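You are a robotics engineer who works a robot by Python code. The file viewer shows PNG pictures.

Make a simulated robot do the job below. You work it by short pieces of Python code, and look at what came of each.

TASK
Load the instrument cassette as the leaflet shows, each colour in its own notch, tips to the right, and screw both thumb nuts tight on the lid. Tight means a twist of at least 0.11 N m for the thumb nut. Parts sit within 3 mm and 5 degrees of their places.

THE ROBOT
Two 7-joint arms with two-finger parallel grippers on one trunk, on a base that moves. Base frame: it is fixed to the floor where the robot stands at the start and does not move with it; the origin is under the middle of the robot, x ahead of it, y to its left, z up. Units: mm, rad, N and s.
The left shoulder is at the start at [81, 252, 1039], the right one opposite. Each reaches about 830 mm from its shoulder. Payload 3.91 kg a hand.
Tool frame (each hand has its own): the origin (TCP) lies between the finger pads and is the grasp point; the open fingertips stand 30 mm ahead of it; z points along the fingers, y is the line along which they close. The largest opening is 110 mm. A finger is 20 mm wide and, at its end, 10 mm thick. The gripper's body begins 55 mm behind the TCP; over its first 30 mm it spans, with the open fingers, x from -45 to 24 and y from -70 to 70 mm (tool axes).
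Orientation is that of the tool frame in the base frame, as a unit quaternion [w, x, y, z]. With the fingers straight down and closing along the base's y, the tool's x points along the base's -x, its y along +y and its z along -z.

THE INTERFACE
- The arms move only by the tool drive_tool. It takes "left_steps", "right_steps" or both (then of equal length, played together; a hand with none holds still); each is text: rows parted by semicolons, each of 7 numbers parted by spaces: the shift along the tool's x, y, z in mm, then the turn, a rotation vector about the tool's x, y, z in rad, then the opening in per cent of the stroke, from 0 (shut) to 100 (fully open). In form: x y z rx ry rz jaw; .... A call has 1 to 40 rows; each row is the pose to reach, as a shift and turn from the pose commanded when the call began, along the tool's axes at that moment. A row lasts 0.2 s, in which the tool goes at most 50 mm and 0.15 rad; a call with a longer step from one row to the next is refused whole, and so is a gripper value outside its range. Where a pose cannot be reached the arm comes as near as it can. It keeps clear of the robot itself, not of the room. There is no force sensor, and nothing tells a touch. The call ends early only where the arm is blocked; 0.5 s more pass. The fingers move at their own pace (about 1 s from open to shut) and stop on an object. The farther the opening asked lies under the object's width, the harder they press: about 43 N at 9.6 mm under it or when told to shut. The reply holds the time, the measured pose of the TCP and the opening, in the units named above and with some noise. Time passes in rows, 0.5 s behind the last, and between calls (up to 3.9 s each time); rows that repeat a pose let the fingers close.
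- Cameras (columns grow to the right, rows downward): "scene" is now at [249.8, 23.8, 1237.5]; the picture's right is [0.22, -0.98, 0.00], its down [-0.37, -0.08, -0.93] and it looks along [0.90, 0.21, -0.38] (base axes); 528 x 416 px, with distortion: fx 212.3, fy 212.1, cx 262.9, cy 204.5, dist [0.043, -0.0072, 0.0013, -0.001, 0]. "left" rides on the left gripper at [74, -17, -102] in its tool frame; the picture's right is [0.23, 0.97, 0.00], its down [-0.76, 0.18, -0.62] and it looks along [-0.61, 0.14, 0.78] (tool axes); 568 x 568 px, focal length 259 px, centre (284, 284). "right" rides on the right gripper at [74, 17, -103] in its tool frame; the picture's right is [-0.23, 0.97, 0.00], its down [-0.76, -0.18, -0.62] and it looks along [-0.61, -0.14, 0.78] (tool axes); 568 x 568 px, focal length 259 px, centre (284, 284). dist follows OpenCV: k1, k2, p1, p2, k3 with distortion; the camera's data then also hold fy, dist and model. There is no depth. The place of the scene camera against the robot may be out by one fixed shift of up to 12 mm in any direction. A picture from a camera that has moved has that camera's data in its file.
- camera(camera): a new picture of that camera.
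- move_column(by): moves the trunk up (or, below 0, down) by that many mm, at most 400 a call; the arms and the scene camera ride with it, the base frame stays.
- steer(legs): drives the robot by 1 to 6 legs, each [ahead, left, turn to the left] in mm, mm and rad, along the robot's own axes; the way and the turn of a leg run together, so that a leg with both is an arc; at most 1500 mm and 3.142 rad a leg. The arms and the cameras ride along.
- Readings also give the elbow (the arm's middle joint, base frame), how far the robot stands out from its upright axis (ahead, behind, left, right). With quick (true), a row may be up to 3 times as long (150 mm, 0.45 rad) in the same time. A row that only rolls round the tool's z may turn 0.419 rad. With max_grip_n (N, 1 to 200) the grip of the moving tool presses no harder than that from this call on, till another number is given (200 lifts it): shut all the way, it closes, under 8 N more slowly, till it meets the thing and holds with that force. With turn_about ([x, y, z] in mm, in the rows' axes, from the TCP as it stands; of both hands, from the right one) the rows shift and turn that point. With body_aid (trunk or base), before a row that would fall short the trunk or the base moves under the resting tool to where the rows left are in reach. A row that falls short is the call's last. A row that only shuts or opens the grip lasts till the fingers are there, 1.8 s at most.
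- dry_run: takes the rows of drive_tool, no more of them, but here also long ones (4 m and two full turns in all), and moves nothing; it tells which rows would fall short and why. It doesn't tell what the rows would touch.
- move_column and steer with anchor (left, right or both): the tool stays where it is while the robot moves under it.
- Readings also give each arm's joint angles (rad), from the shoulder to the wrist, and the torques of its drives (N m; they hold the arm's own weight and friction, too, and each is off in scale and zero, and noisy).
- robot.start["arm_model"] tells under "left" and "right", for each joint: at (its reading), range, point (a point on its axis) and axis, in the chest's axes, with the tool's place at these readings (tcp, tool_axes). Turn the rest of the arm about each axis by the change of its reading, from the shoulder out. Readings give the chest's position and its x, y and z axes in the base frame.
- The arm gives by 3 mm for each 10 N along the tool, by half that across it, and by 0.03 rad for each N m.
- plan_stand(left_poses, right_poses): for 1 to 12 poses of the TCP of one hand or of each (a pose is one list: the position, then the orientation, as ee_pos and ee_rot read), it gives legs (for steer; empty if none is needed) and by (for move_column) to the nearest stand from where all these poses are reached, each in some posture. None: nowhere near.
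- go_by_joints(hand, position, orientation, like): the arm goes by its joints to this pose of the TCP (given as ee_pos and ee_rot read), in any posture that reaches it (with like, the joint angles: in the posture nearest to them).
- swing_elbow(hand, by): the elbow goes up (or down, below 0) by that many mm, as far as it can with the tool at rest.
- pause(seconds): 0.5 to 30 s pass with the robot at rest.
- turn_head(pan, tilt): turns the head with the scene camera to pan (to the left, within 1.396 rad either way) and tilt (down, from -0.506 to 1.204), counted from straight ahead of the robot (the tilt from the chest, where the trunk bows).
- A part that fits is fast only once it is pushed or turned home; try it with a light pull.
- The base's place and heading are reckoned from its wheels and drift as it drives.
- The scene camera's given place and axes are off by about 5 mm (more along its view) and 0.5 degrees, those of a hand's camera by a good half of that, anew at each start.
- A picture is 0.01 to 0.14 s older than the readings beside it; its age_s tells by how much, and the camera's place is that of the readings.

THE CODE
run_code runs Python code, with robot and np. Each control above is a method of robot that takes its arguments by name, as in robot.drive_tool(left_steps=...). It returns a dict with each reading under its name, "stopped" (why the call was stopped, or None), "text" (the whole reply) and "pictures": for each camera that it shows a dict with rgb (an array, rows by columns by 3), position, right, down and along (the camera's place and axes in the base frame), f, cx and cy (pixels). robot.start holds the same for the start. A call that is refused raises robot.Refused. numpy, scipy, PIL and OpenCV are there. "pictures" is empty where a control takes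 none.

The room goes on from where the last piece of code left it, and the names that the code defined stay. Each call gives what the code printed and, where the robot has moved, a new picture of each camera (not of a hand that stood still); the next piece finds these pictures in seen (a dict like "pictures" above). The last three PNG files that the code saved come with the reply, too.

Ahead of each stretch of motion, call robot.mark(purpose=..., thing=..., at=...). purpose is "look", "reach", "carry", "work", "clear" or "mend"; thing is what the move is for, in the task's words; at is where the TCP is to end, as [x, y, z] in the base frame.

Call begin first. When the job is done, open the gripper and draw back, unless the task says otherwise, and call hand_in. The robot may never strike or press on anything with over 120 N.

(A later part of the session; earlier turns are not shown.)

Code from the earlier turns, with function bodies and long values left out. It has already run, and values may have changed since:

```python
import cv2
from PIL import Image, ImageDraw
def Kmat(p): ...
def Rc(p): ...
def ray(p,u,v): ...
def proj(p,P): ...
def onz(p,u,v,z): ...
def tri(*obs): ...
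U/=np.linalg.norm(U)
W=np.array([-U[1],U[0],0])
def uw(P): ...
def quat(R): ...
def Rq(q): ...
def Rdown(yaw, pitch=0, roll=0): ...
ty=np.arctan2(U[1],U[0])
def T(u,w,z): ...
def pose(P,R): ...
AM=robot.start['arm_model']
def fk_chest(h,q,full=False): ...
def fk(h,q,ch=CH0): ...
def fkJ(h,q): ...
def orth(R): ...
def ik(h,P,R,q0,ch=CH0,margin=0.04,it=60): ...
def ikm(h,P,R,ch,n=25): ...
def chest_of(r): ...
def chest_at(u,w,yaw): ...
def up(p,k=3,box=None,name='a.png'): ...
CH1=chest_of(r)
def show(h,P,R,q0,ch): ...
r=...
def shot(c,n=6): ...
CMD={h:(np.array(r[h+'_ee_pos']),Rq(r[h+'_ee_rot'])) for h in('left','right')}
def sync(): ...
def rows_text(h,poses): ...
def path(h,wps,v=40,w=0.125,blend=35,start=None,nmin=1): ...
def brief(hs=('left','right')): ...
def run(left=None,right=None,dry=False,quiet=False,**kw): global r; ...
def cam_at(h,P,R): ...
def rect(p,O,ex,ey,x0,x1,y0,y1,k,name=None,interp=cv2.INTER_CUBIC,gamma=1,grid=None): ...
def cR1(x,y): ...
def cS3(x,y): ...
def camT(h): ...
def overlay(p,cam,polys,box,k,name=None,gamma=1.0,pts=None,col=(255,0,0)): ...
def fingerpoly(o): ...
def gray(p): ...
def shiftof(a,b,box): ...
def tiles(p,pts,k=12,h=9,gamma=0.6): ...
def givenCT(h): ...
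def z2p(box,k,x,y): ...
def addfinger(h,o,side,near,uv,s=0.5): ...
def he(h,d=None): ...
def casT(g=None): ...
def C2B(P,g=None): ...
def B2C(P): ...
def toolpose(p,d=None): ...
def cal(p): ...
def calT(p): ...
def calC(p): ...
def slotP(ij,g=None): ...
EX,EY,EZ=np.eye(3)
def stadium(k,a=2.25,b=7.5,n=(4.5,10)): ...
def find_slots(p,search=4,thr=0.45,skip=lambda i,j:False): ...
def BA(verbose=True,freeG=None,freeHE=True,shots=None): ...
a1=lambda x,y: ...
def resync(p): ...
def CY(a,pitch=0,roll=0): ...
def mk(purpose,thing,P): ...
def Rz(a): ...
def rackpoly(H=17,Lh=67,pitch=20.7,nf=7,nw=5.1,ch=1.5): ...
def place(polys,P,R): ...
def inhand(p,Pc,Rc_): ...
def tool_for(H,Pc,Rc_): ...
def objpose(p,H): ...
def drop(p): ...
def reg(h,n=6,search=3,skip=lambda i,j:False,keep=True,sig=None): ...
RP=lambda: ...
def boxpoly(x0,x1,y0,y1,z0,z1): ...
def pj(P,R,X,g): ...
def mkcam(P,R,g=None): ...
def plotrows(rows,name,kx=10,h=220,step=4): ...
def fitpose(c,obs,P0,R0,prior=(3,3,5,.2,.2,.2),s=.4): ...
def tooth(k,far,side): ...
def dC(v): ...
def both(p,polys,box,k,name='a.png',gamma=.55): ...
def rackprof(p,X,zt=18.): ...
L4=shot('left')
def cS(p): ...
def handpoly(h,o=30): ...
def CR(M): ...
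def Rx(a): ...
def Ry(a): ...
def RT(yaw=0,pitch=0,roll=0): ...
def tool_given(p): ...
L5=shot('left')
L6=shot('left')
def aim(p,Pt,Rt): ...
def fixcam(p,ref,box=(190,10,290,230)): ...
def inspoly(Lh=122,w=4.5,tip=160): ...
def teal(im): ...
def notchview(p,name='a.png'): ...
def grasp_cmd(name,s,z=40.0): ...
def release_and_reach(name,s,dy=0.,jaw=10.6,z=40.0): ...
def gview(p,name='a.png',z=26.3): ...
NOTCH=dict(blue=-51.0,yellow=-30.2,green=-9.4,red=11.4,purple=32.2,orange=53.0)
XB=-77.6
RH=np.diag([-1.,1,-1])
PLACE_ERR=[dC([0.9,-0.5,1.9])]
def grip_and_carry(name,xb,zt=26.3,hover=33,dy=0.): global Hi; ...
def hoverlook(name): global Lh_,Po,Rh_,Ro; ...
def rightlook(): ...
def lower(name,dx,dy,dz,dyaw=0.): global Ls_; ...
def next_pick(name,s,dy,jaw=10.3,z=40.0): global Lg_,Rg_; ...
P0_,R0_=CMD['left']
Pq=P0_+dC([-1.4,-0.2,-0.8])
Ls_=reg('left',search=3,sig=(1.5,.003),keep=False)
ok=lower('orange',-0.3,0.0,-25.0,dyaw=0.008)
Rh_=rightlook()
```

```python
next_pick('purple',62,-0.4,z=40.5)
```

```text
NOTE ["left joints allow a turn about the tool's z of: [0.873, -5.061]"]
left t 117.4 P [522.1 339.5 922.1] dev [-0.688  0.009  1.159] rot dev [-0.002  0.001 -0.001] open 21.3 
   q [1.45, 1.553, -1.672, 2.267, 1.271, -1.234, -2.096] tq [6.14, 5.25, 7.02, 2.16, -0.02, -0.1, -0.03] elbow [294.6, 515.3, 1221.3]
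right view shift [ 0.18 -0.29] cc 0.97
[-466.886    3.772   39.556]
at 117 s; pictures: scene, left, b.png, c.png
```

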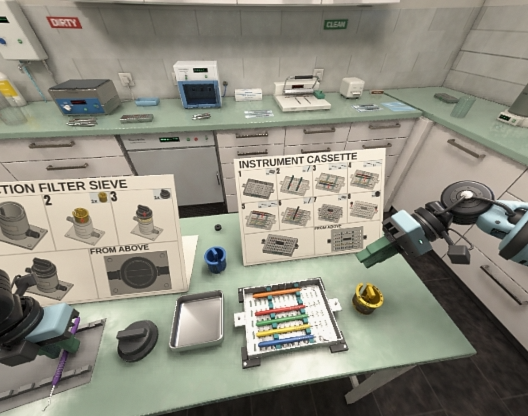

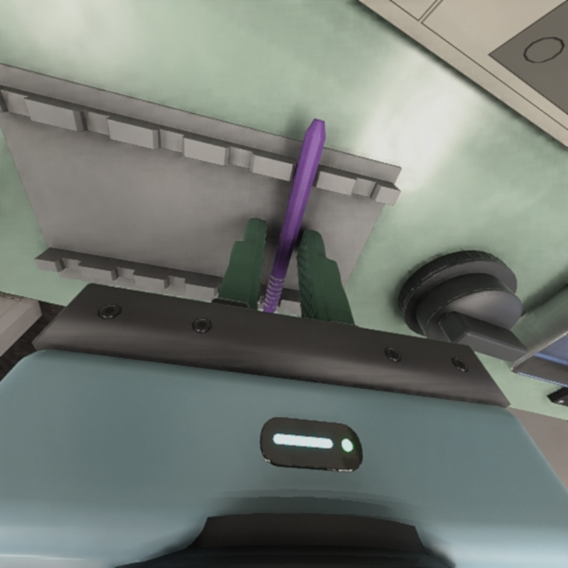

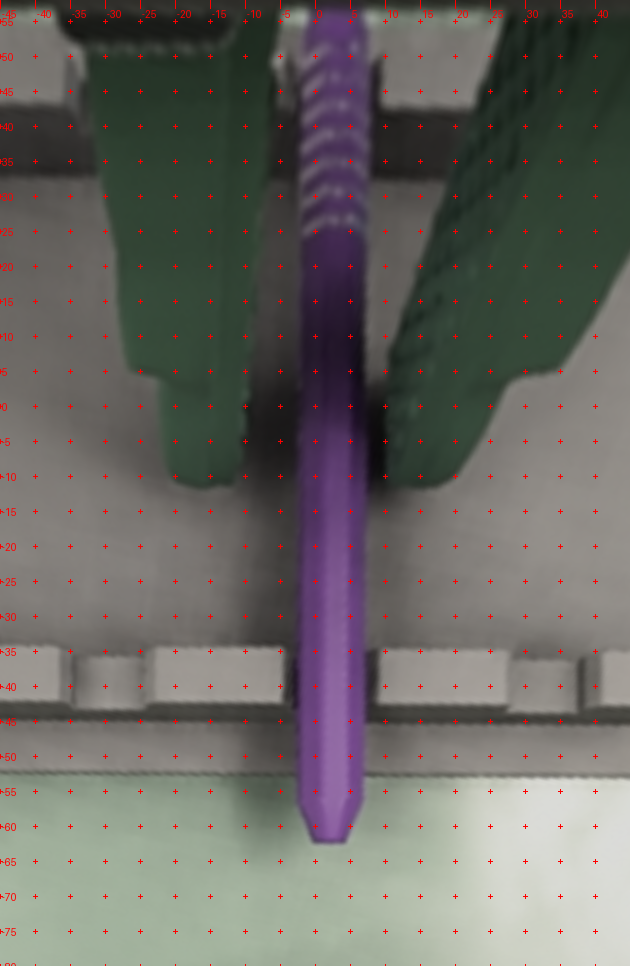

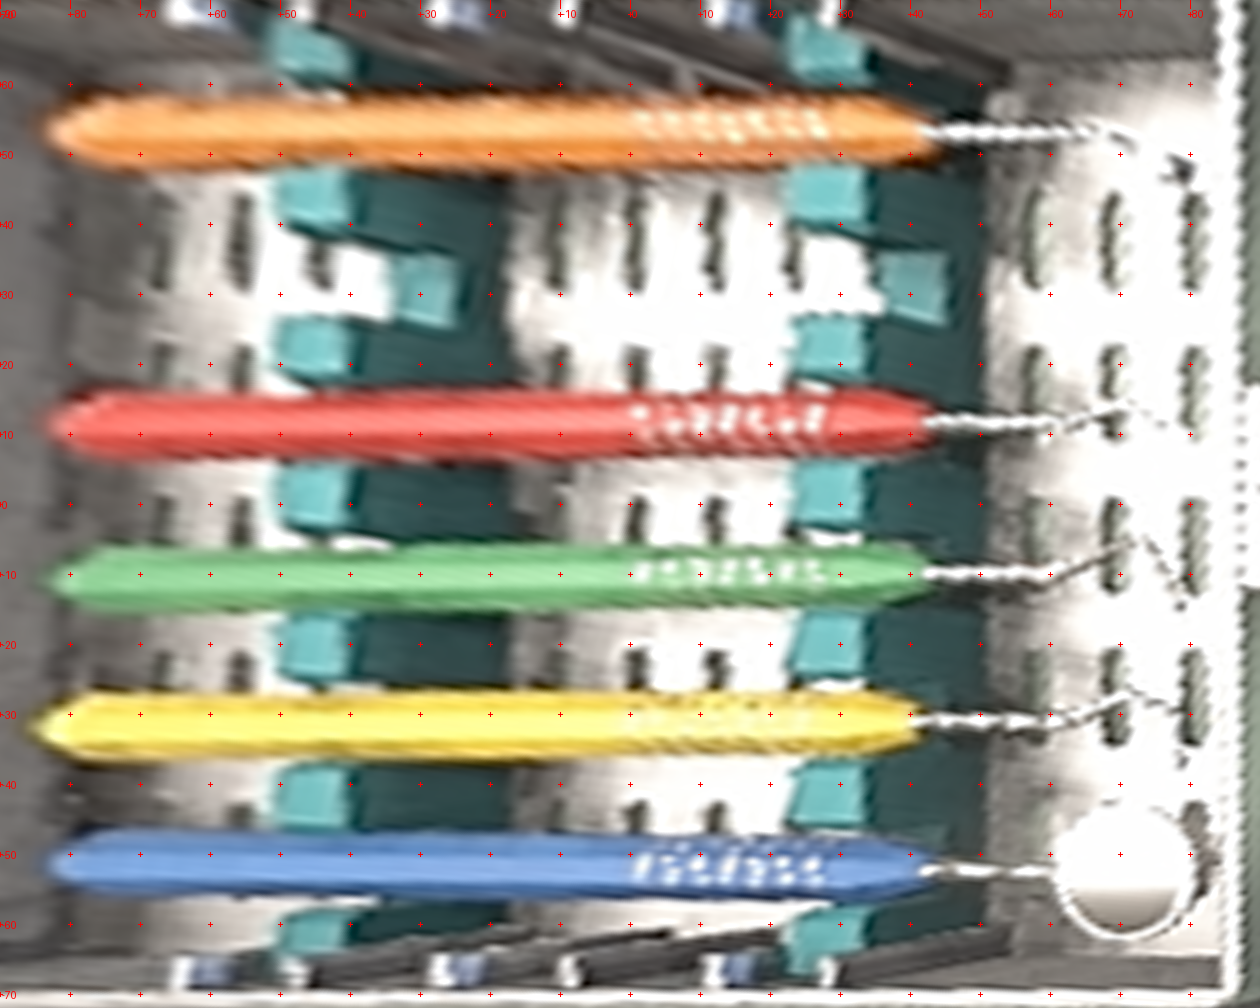

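```python
def grip_and_carry2(name,xb,zt=26.3,hover=33,dy=0.,sh=0.):
    global Hi
    P0_,R0_=CMD['left'];P0_=P0_+R0_[:,1]*sh
    mk('reach',name+' instrument',P0_);run(left=[(P0_,R0_,15),(P0_,R0_,0)],max_grip_n=16,quiet=True);print('opening',r['left_opening'])
    if not 7<r['left_opening']<9.8:return False
    Hi=(np.array([xb,0,zt]),RH)
    Pp,Rp=tool_for(Hi,[XB,NOTCH[name]+dy,hover],np.eye(3));Pp=Pp-PLACE_ERR[-1];X=B2C(Pp)
    st=(P0_+[0,0,6],R0_,0)
    pl=[st]+path('left',[(P0_+[0,0,45],R0_,0),(P0_+dC([45,10,76]),RT(-2.85),0),(C2B([-325,max(28,X[1]),122]),RT(-2.3),0),(Pp+dC([-75,max(0,-X[1]*.3),42]),RT(-1.7),0),(Pp+[0,0,20],Rp,0),(Pp,Rp,0)],v=42,w=.14,start=st,blend=30)
    mk('carry',name+' instrument into its notch',Pp);run(left=pl);return True
if grip_and_carry2('purple',61.6,27.2,33,dy=0.3,sh=2.0):
    hoverlook('purple')
```

```text
NOTE ["left joints allow a turn about the tool's z of: [0.873, -5.061]"]
opening 8.0
NOTE ["left joints allow a turn about the tool's z of: [3.142, -3.142]"]
left t 122.7 P [ 623.4 -100.   943.3] dev [3.051 0.88  2.345] rot dev [0.003 0.    0.001] open 8.0 
   q [1.552, 0.145, -1.614, 1.698, 1.319, -1.525, 0.143] tq [15.0, -0.45, 8.77, 2.72, -0.07, -0.17, 0.06] elbow [589.7, 205.9, 1153.6]
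reg left 21 slots rms 0.35 corr [-1.029 -0.354 -0.745] [-0.98  -0.319 -1.178] tool [-15.979  33.11   60.36 ] vs cmd [0.021 2.01  0.86 ] [-0.426  1.452  1.769]
right view shift [ 0.45 -0.35] cc 0.9
butt [-77.618  32.99   33.249] tilt/yaw [-0.     0.001  0.002] at racks [-35.618  33.064  33.188] [35.382 33.19  33.085]
at 123 s; pictures: scene, left, a.png, b.png
```

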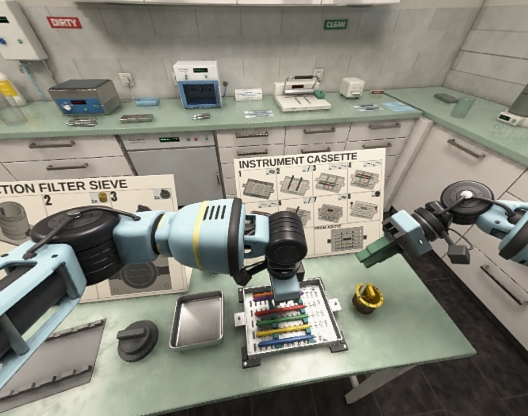

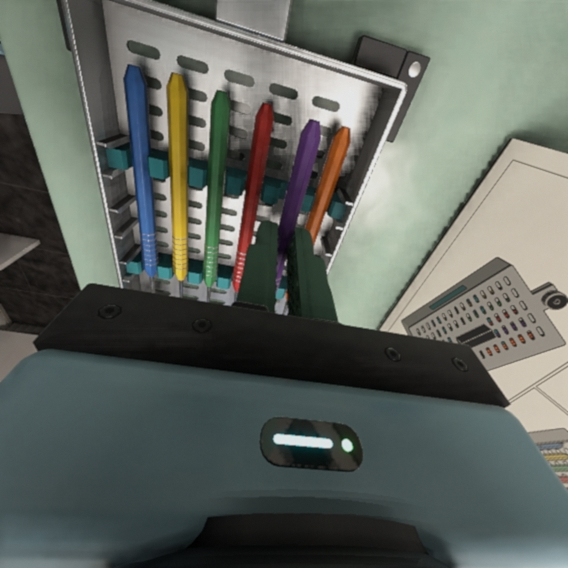

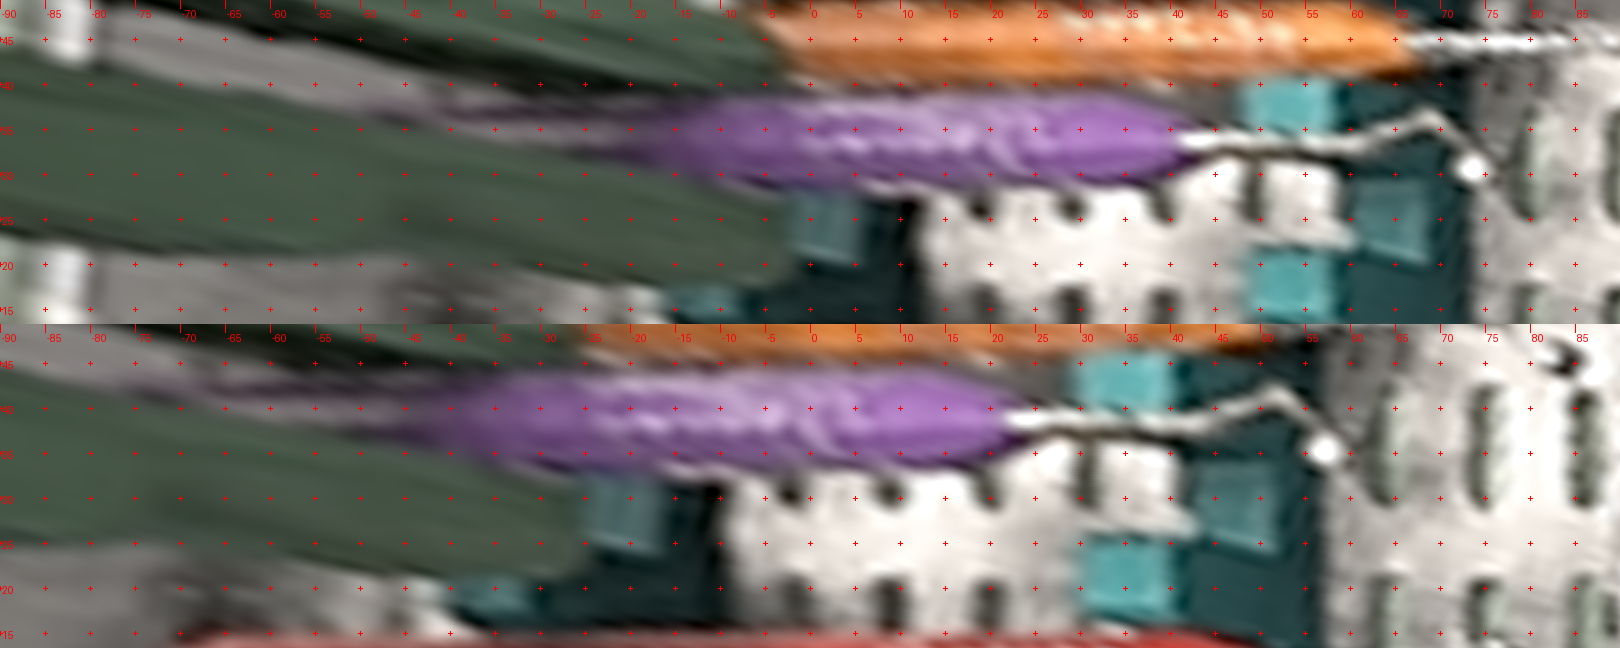

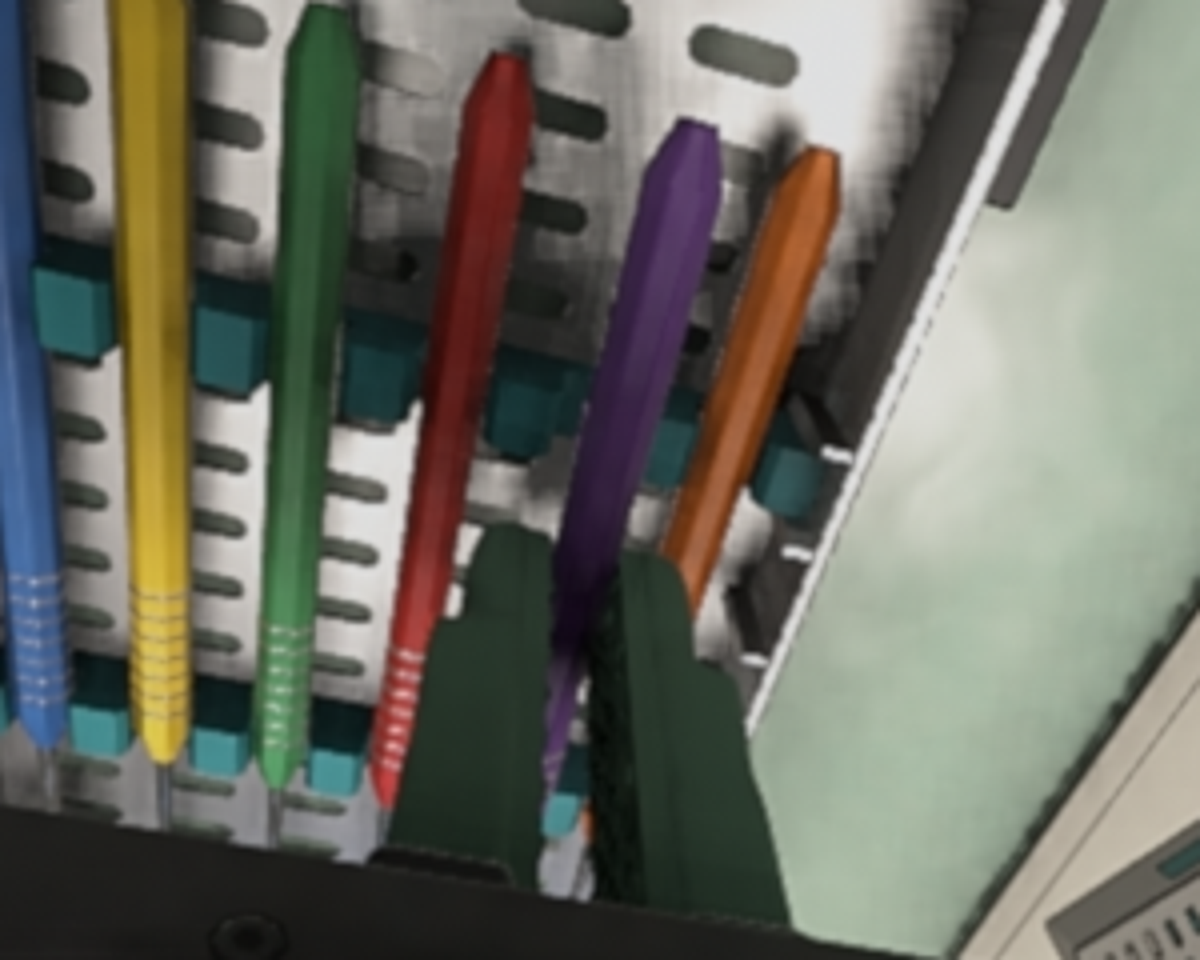

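```python
ok=lower('purple',0.0,0.0,-22.0,dyaw=0.002);print(ok)
Rh_=rightlook();rect(Rh_,np.array([0,0,10.5]),EX,EY,-90,90,-72,72,7,'c.png',grid=10,gamma=.8);up(Ls_,4,(140,90,440,330),'b.png')
```

```text
NOTE ["left joints allow a turn about the tool's z of: [3.142, -3.142]"]
reg left 19 slots rms 0.47 corr [ 0.158 -0.35  -0.026] [-0.95  -0.925  1.077] tool [-15.068  31.156  37.873] vs cmd [0.932 0.056 0.373] [-1.307  0.644  0.584]
seated butt [-76.686  30.961  10.713] [-0.001  0.001  0.003] tq [14.87, -1.34, 8.13, 2.54, -0.19, -0.03, 0.01]
True
right view shift [ 0.31 -0.33] cc 0.9
at 124 s; pictures: scene, left, c.png, b.png
```

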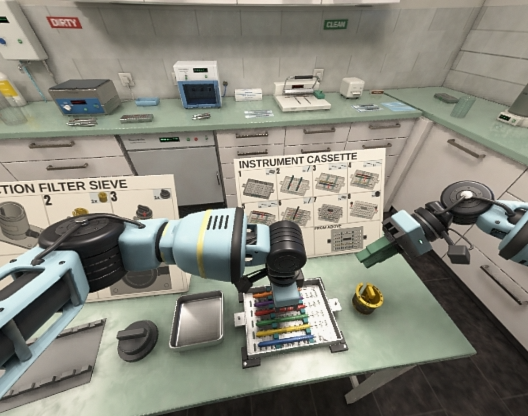

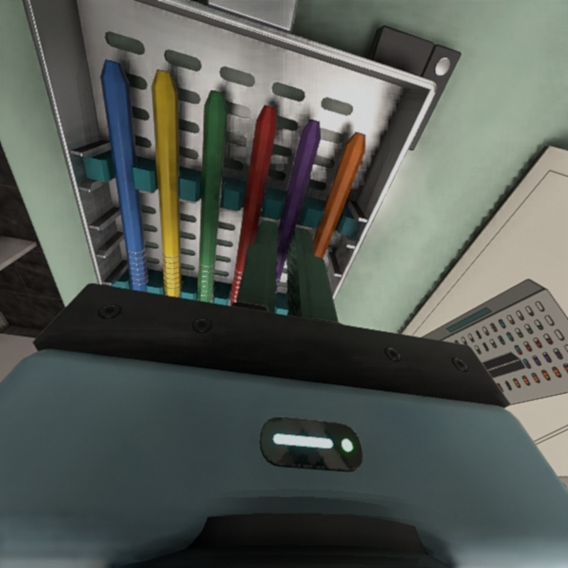

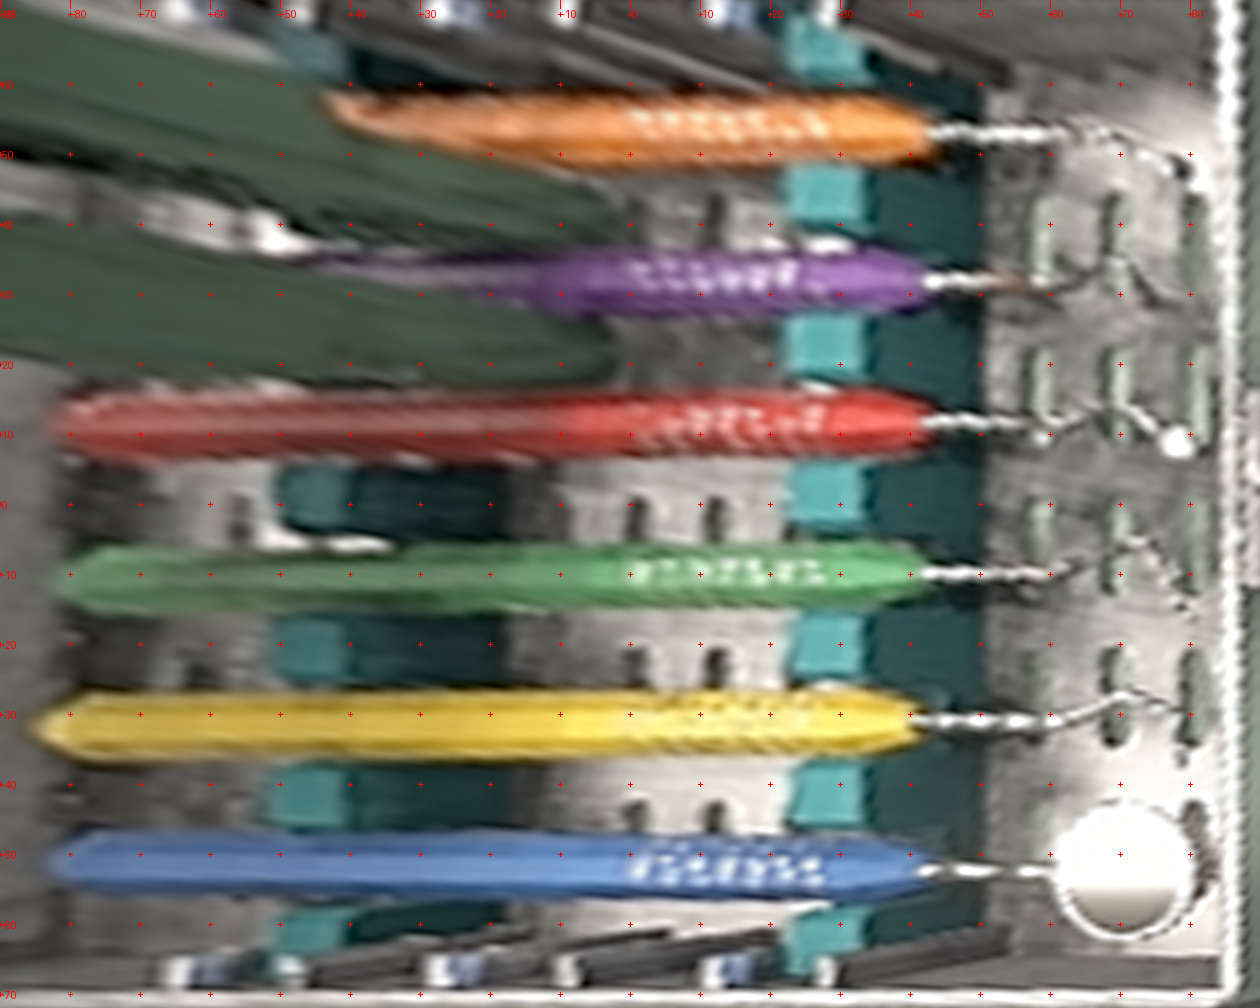

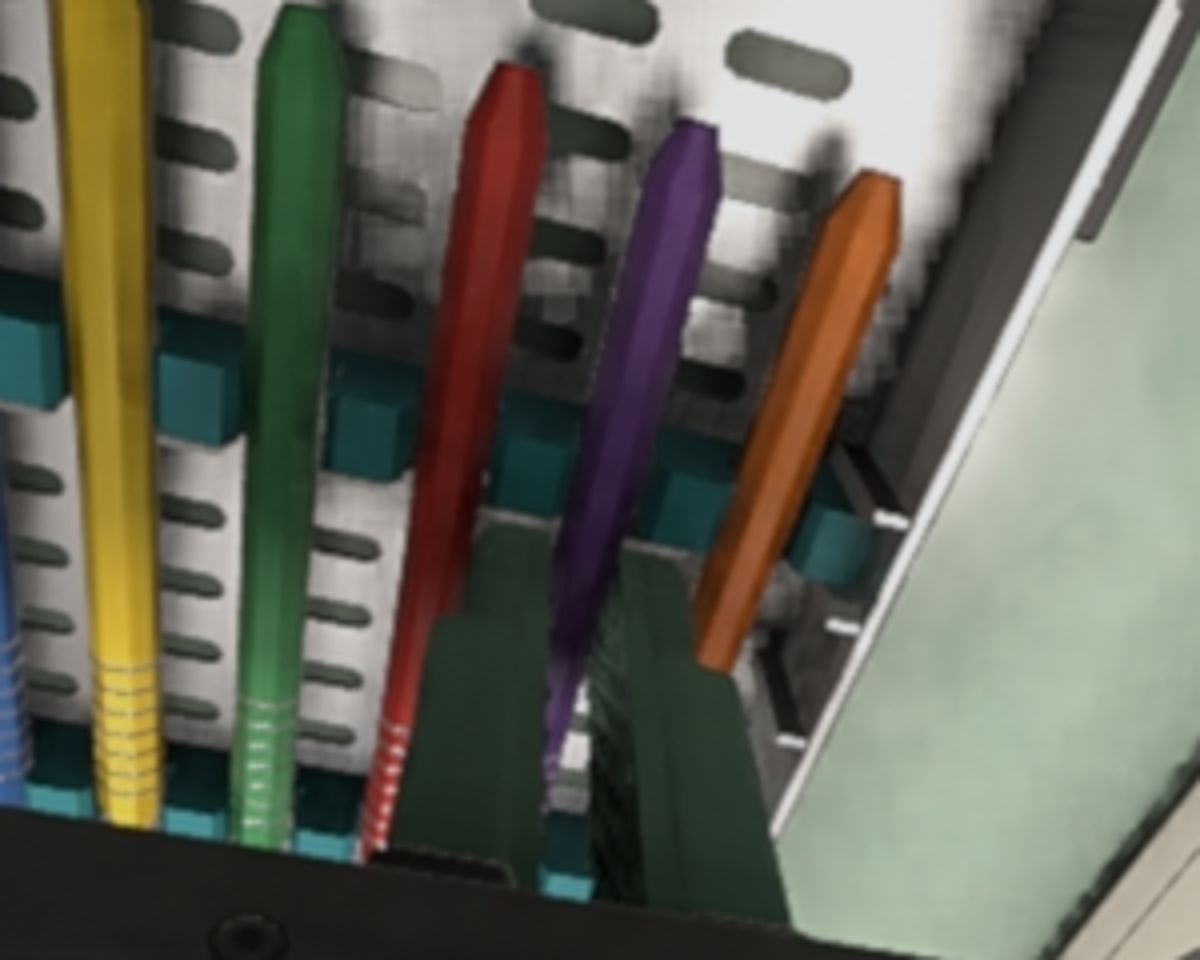

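```python
for n in ['L3','L4','L5','L6','L7']:
    p=globals()[n];print(n,B2C(p['position']),p['r']['robot x, y, heading'] if 'r' in p else None,p.get('d'))
Image.fromarray(np.hstack([cv2.resize(globals()[n]['rgb'],None,fx=1.0,fy=1.0) for n in ['L3','L5','L6']])).save('a.png')
Sx=shot('scene');up(Sx,3,None,'b.png')
```

```text
L3 [-679.505  -50.376  301.445] [244.5, -67.5, 0.008] None
L4 [-678.956  -51.375  297.445] [244.5, -67.5, 0.008] None
L5 [-671.888   44.007  177.545] [244.5, -67.4, 0.008] None
L6 [-676.782   43.17   130.845] [244.5, -67.4, 0.008] None
L7 [-676.782   43.17   130.745] [244.5, -67.4, 0.008] None
at 124 s; pictures: a.png, b.png
```

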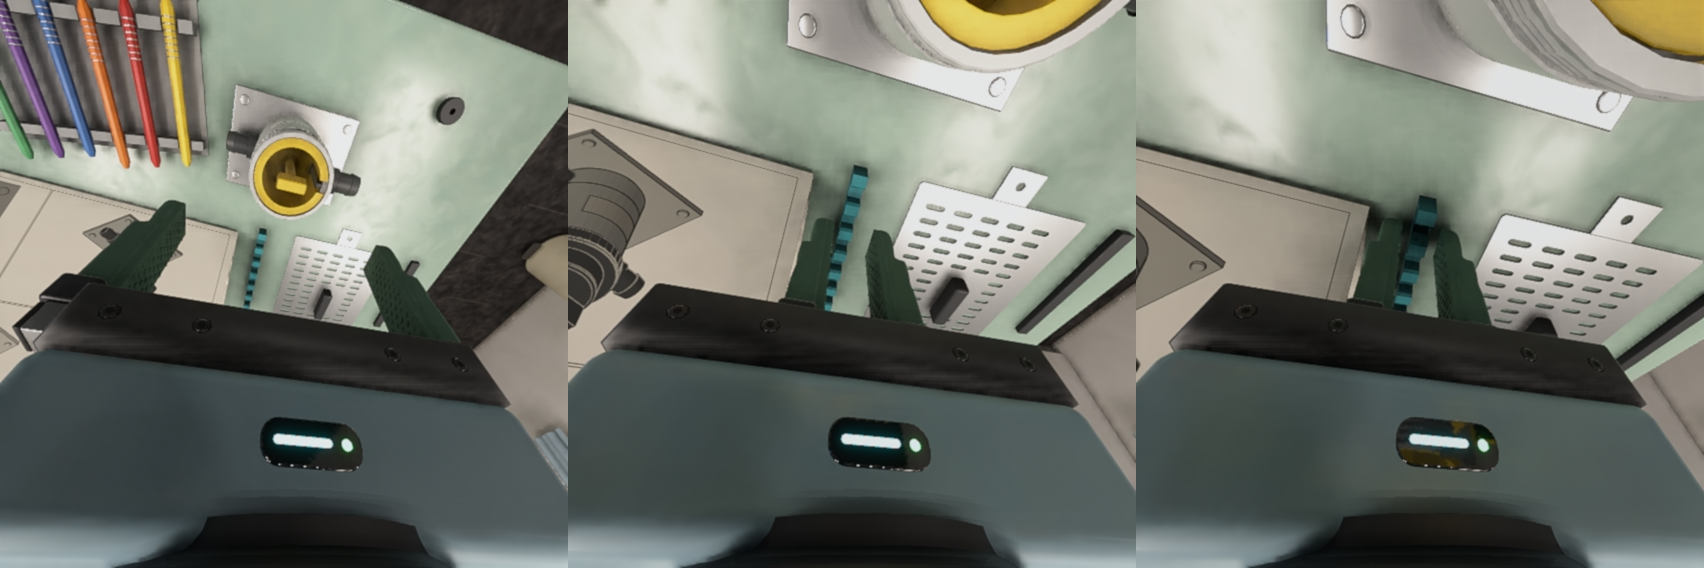

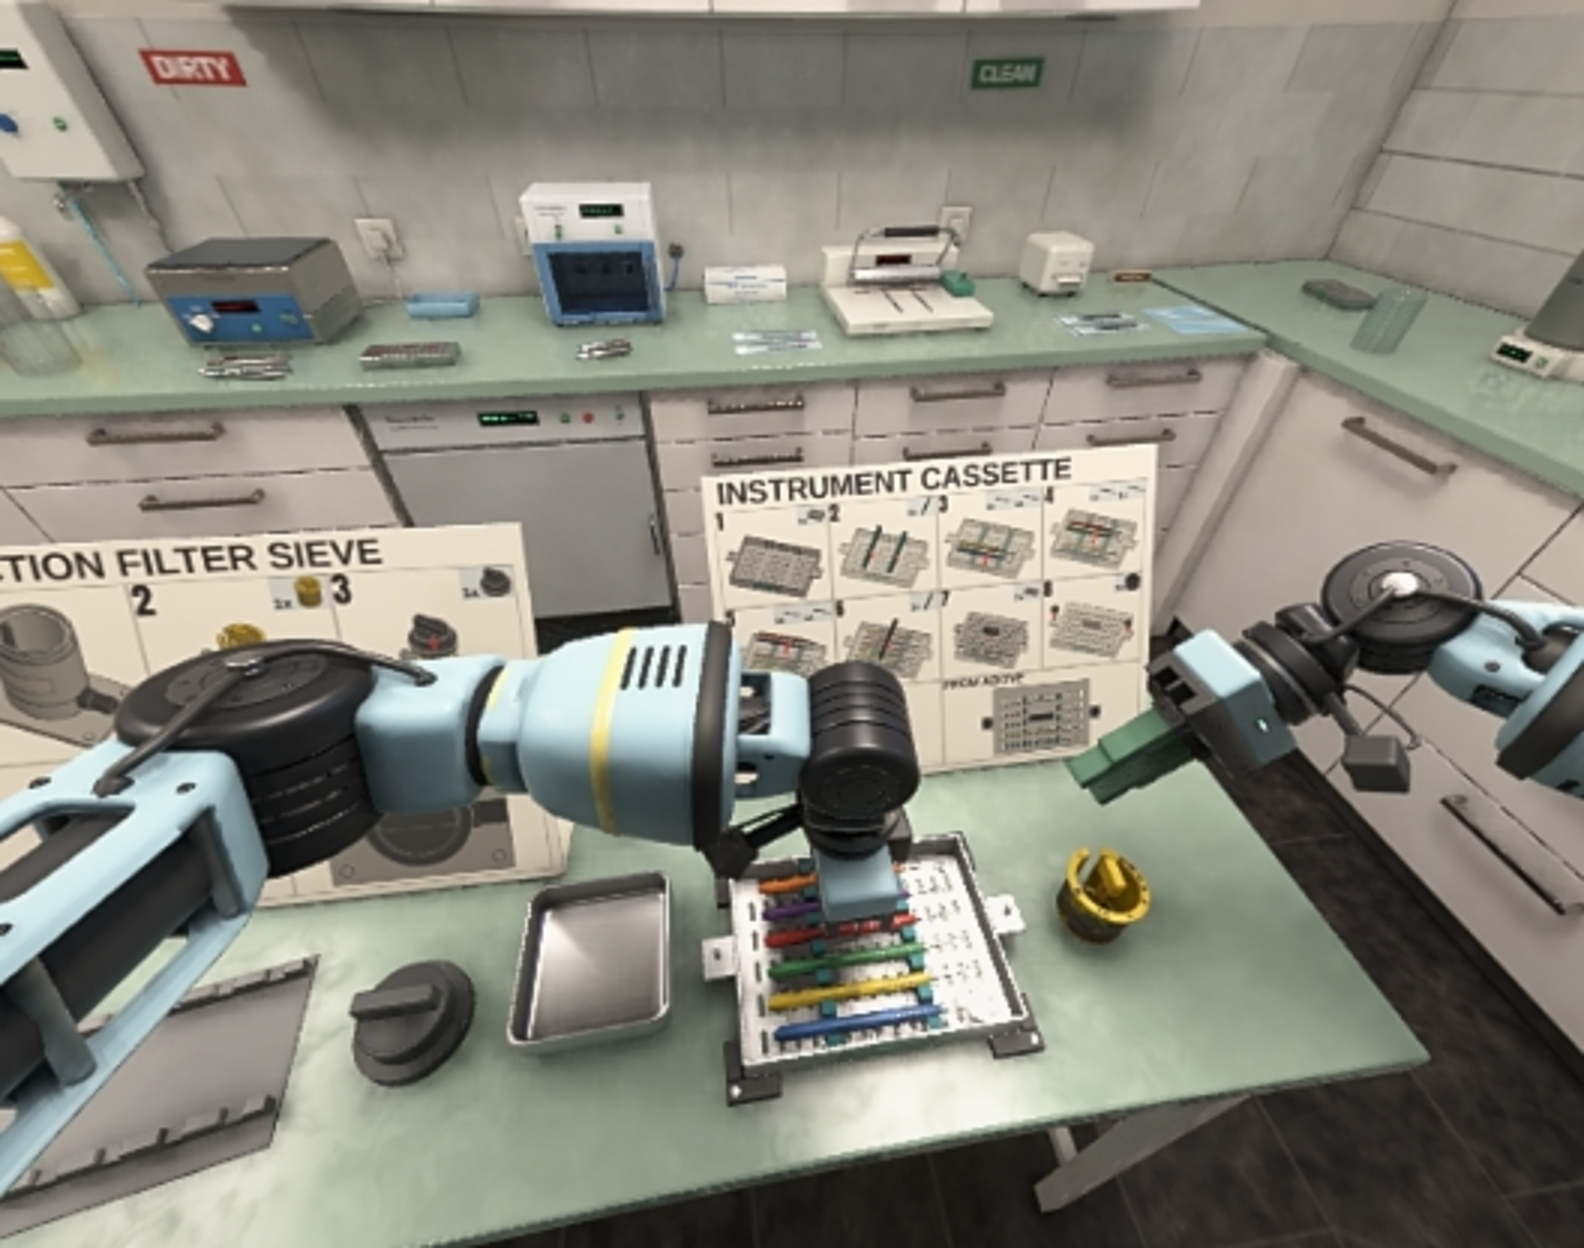

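```python
ims=[rect(calC(p),np.array([0,0,-1.]),EX,EY,-960,-720,60,320,2.5,grid=20) for p in (L4,L5,L6)]
Image.fromarray(np.hstack(ims)).save('a.png')
up(L5,7,(420,200,568,360),'b.png');up(L6,6,(330,170,568,390),'c.png')
```

```text
at 124 s; pictures: a.png, b.png, c.png
```

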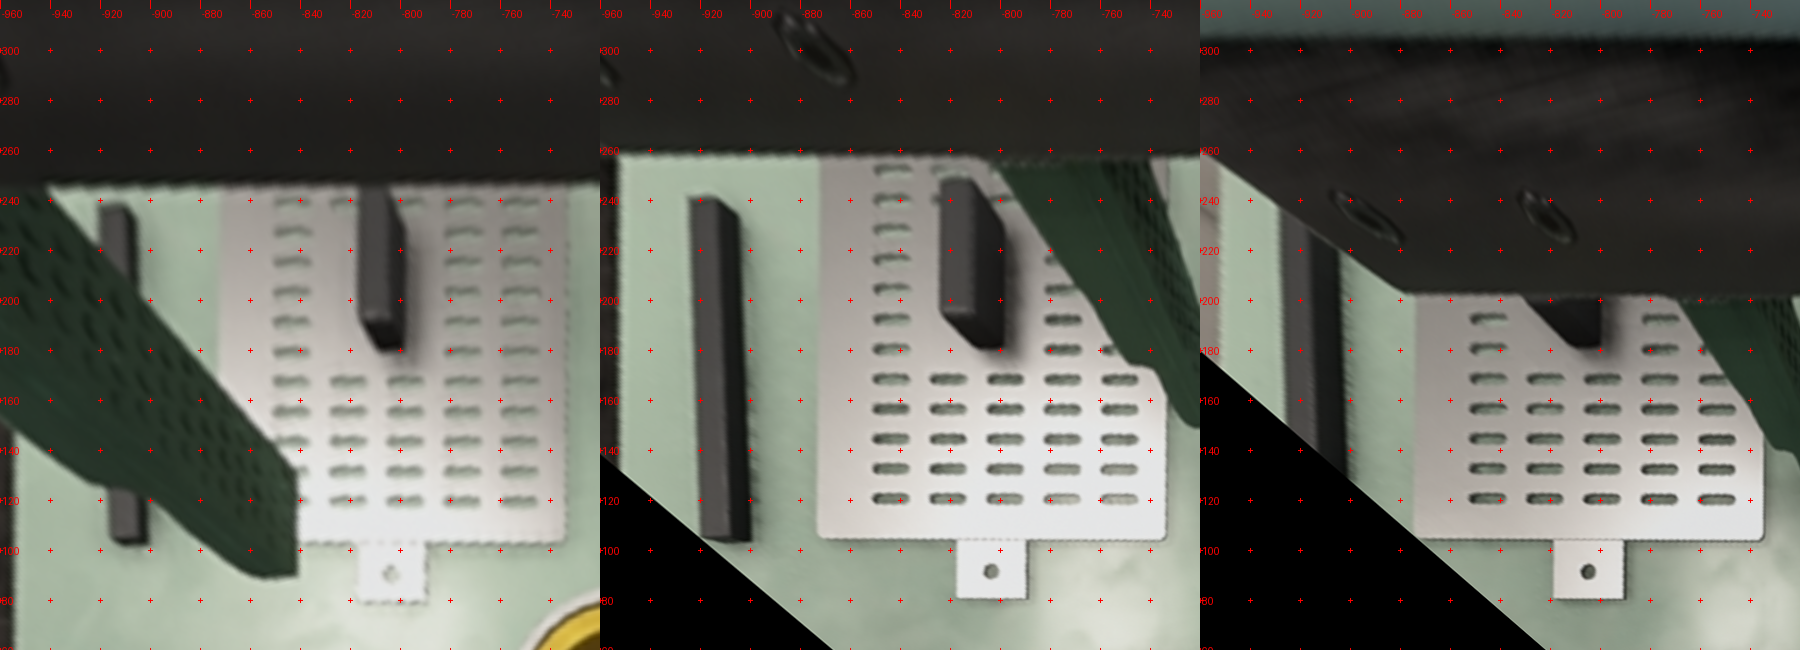

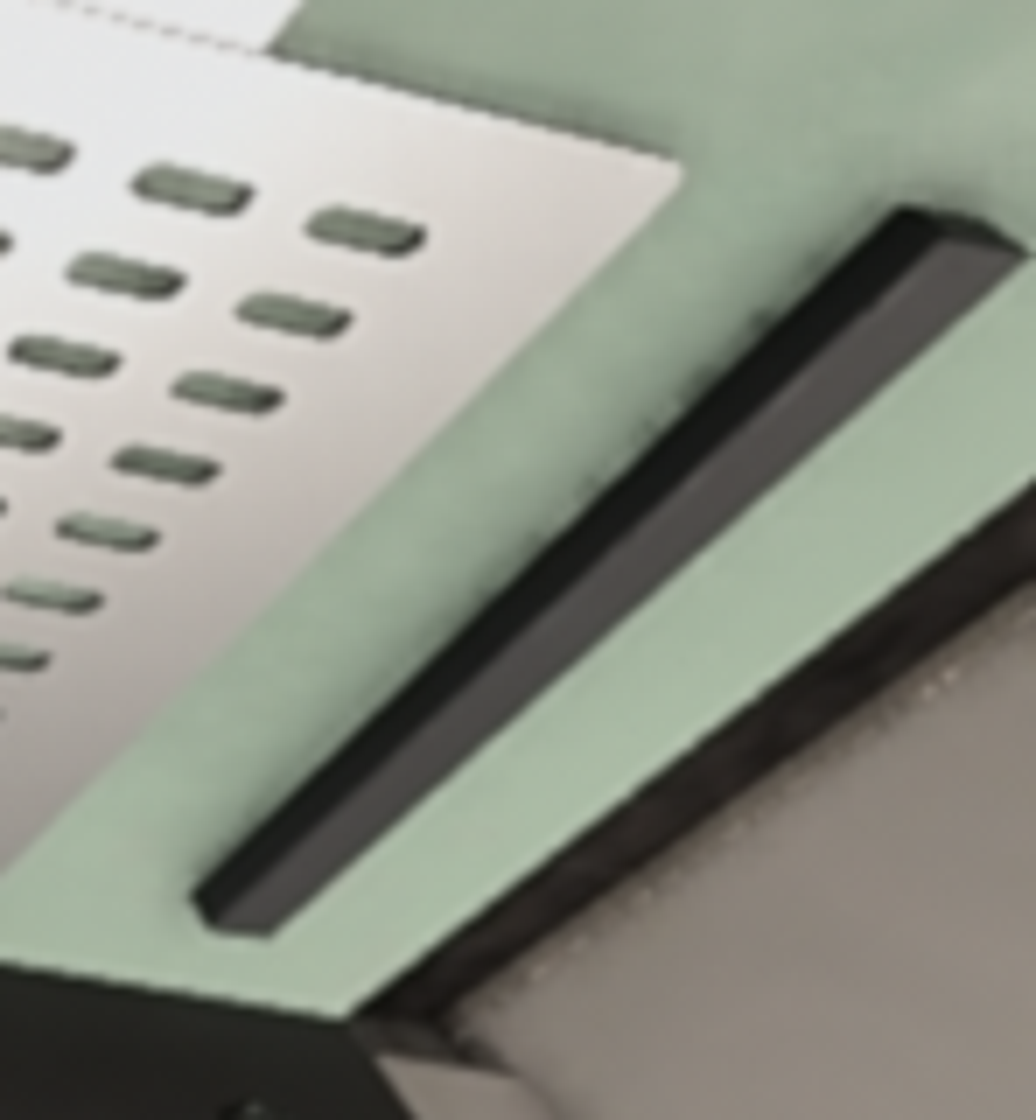

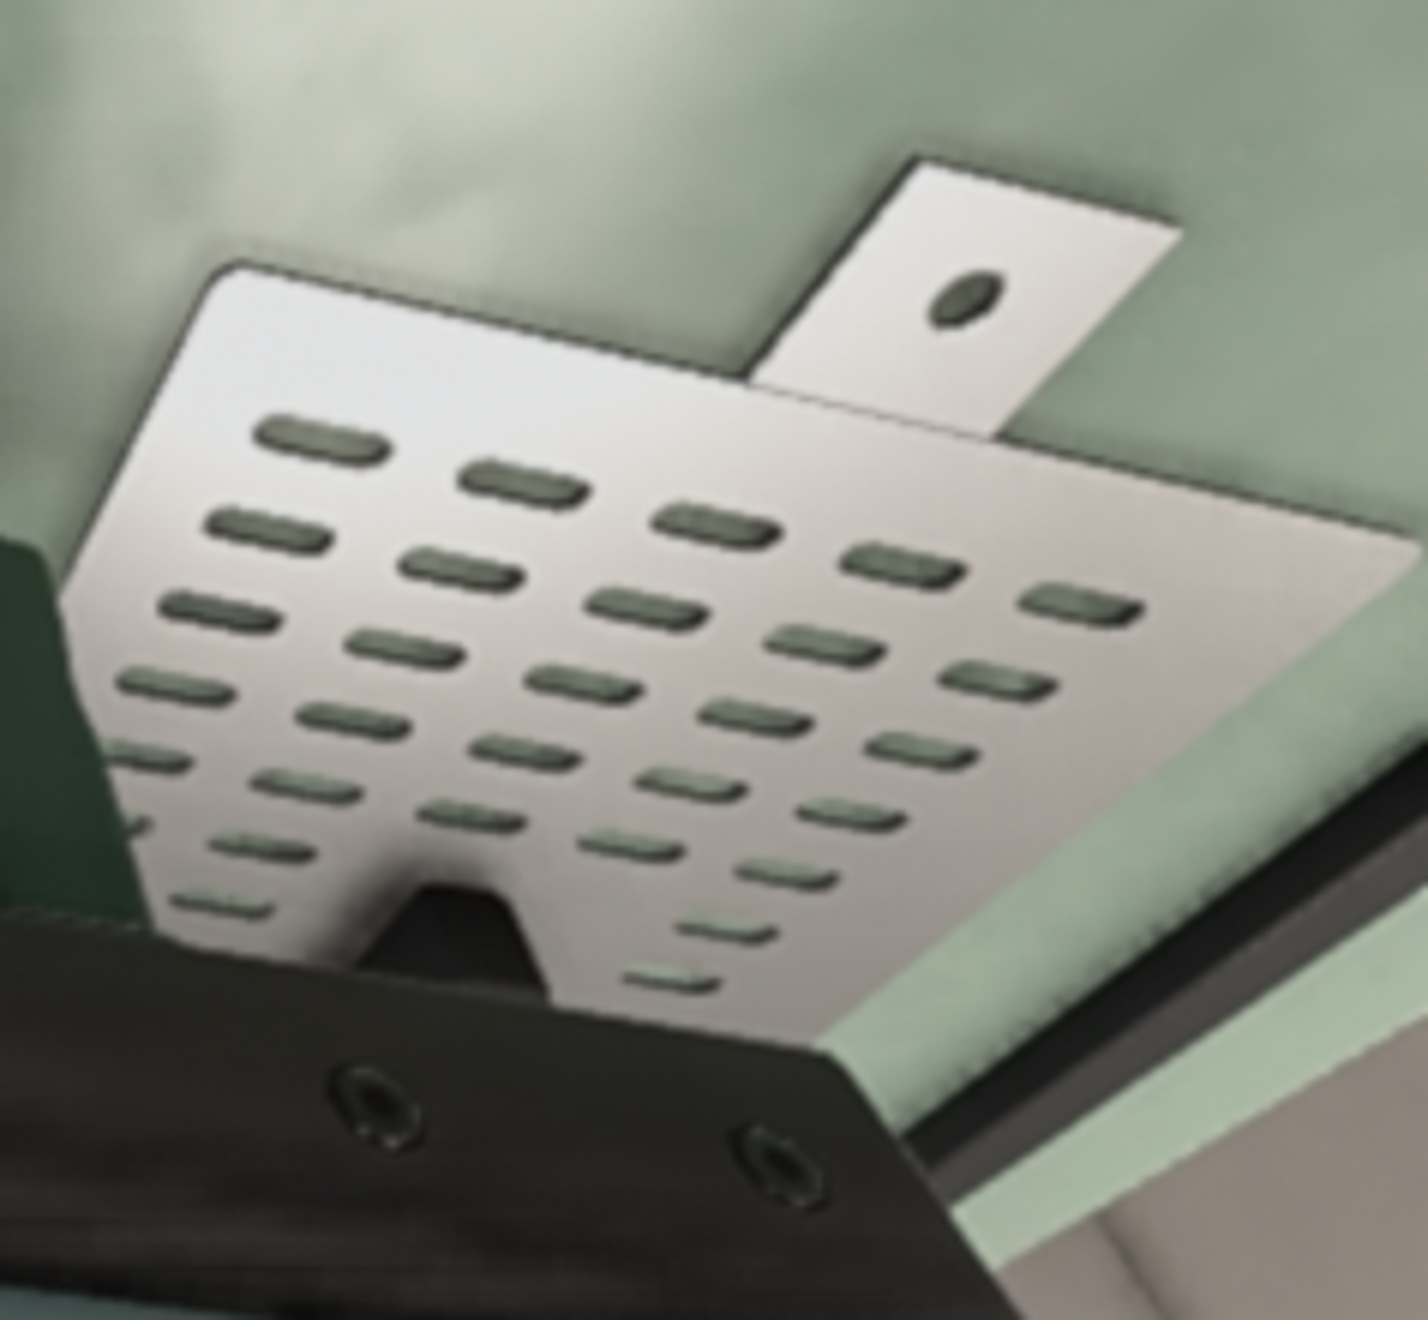

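```python
ch=chest_of(r);q=r['left_joint angles'];P,R,pts=fk('left',q,ch)
for i,x in enumerate(pts):print(i,B2C(x))
print('tcp',B2C(P),B2C(np.array(r['left_ee_pos'])))
print(np.array(AM['left']['range']),np.array(AM['right']['range']))
b=np.array([*r['robot x, y, heading'][:2],0]);print('u,w,yaw',b@U,b@W,r['robot x, y, heading'][2]-ty,'ty',ty, 'base in C',B2C(b))
print(CH1,ch)
TG={'bar':(C2B([-907.8,168.5,31]),RT(.038)),'barnear':(C2B([-906.5,135,31]),RT(.038)),'lid':(C2B([-804,204,34]),RT(0)),'nut2':(C2B([-836,-70,31]),RT(0)),'nut1':(C2B([-167,302,31]),RT(0)),'cas':(C2B([0,0,48]),RT(0)),'sL':(C2B([-113,0,60]),RT(0)),'sR':(C2B([113,0,60]),RT(0))}
sh=ch[1].T@(pts[1]-ch[0]);wz=np.linalg.norm(pts[5]-P);print(sh,wz)
def dist(ch,h='left'):
    s=ch[0]+ch[1]@(sh*[1,1 if h=='left' else -1,1]);return {k:round(float(np.linalg.norm(P-R[:,2]*wz-s))) for k,(P,R) in TG.items()}
print(dist(ch),dist(ch,'right'))
for u,w,y in [(230,-20,-.25),(230,0,-.3),(240,0,-.3),(240,30,-.35),(240,0,-.45),(240,40,-.5),(240,60,-.6),(250,0,-.2)]:
    print(u,w,y,dist(chest_at(u,w,y)),'R',[dist(chest_at(u,w,y),'right')[k] for k in('nut1','sR')])
```

```text
0 [-282.723 -284.453  355.813]
1 [-351.959 -274.14   355.812]
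2 [-351.539 -178.223  328.231]
3 [-320.756   44.728  260.754]
4 [-220.407   60.116  244.684]
5 [-13.991  32.282 228.786]
6 [-14.025  32.223 173.76 ]
tcp [-14.293  32.275  38.802] [-15.66   31.198  37.945]
[[-1.152  2.967]
 [-0.401  2.566]
 [-2.566  2.566]
 [ 0.035  2.513]
 [-2.862  2.862]
 [-2.007  2.007]
 [-3.002  3.002]] [[-1.152  2.967]
 [-0.401  2.566]
 [-2.566  2.566]
 [ 0.035  2.513]
 [-2.862  2.862]
 [-2.007  2.007]
 [-3.002  3.002]]
u,w,yaw 231.0839742291066 -104.5786634762636 -0.14761419731149694 ty 0.15561419731149695 base in C [-108.38  -334.745 -881.455]
(array([   4.4,   -0.3, 1241. ]), array([[ 0.974,  0.   ,  0.224],
       [ 0.   ,  1.   ,  0.   ],
       [-0.224,  0.   ,  0.974]])) (array([ 249.1,  -69.6, 1241.8]), array([[ 0.974, -0.011,  0.226],
       [ 0.011,  1.   ,  0.002],
       [-0.226, -0.   ,  0.974]]))
[ 20. 252.  -0.] 189.98497566932892
{'bar': 723, 'barnear': 702, 'lid': 671, 'nut2': 542, 'nut1': 620, 'cas': 461, 'sL': 379, 'sR': 550} {'bar': 1182, 'barnear': 1167, 'lid': 1107, 'nut2': 1030, 'nut1': 735, 'cas': 396, 'sL': 447, 'sR': 366}
230 -20 -0.25 {'bar': 649, 'barnear': 627, 'lid': 603, 'nut2': 463, 'nut1': 628, 'cas': 513, 'sL': 419, 'sR': 609} R [728, 396]
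230 0 -0.3 {'bar': 630, 'barnear': 608, 'lid': 584, 'nut2': 445, 'nut1': 624, 'cas': 521, 'sL': 424, 'sR': 618} R [733, 412]
240 0 -0.3 {'bar': 624, 'barnear': 602, 'lid': 577, 'nut2': 441, 'nut1': 616, 'cas': 516, 'sL': 419, 'sR': 614} R [724, 402]
240 30 -0.35 {'bar': 598, 'barnear': 576, 'lid': 553, 'nut2': 415, 'nut1': 618, 'cas': 533, 'sL': 433, 'sR': 633} R [727, 421]
240 0 -0.45 {'bar': 616, 'barnear': 595, 'lid': 563, 'nut2': 446, 'nut1': 579, 'cas': 487, 'sL': 387, 'sR': 587} R [755, 439]
240 40 -0.5 {'bar': 584, 'barnear': 563, 'lid': 533, 'nut2': 412, 'nut1': 586, 'cas': 512, 'sL': 410, 'sR': 614} R [756, 461]
240 60 -0.6 {'bar': 568, 'barnear': 548, 'lid': 516, 'nut2': 403, 'nut1': 571, 'cas': 510, 'sL': 405, 'sR': 613} R [773, 492]
250 0 -0.2 {'bar': 626, 'barnear': 604, 'lid': 582, 'nut2': 439, 'nut1': 632, 'cas': 530, 'sL': 433, 'sR': 627} R [692, 369]
at 124 s; pictures: none, as the robot has not moved
```

```python
P0_,R0_=CMD['left'];Pq=P0_+dC([0,0.7,0]);j=10.3
rel=[(P0_+dC([0,.4,0]),R0_,j),(Pq,R0_,j),(Pq+[0,0,4],R0_,j),(Pq+[0,0,13],R0_,j),(Pq+[0,0,27],R0_,j)]
pl=rel+[(Pq+[0,0,46],RT(-1.54),14),(Pq+dC([-2,0,62]),RT(-1.46),20),(Pq+dC([-5,0,71]),RT(-1.37),24),(Pq+dC([-6,0,74]),RT(-1.33),24)]
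mk('clear','purple instrument',pl[-1][0]);run(left=pl)
La=reg('left',search=4,sig=(1.5,.003),keep=False);Ra=rightlook()
rect(Ra,np.array([0,0,10.5]),EX,EY,-90,90,-72,72,7,'c.png',grid=10,gamma=.8);rect(calC(La),np.array([0,0,10.5]),EX,EY,-130,90,-80,80,6,'b.png',grid=10,gamma=.8)
```

```text
NOTE ["left joints allow a turn about the tool's z of: [3.316, -2.618]"]
left t 126.3 P [620.3 -95.2 992.8] dev [ 0.208 -0.356 -0.155] rot dev [-0.002 -0.006  0.002] open 26.1 
   q [1.611, 0.164, -1.534, 1.758, 1.388, -1.609, 0.407] tq [14.77, -0.2, 8.58, 2.2, -0.19, -0.05, 0.03] elbow [592.7, 213.7, 1178.0]
reg left 25 slots rms 0.34 corr [-0.131 -0.177 -0.112] [-0.643 -0.202 -1.109] tool [-20.92   32.353 111.609] vs cmd [1.08  0.553 0.109] [ 5.109 -2.745  0.443]
right view shift [ 0.24 -0.43] cc 0.94
at 126 s; pictures: scene, left, c.png, b.png
```

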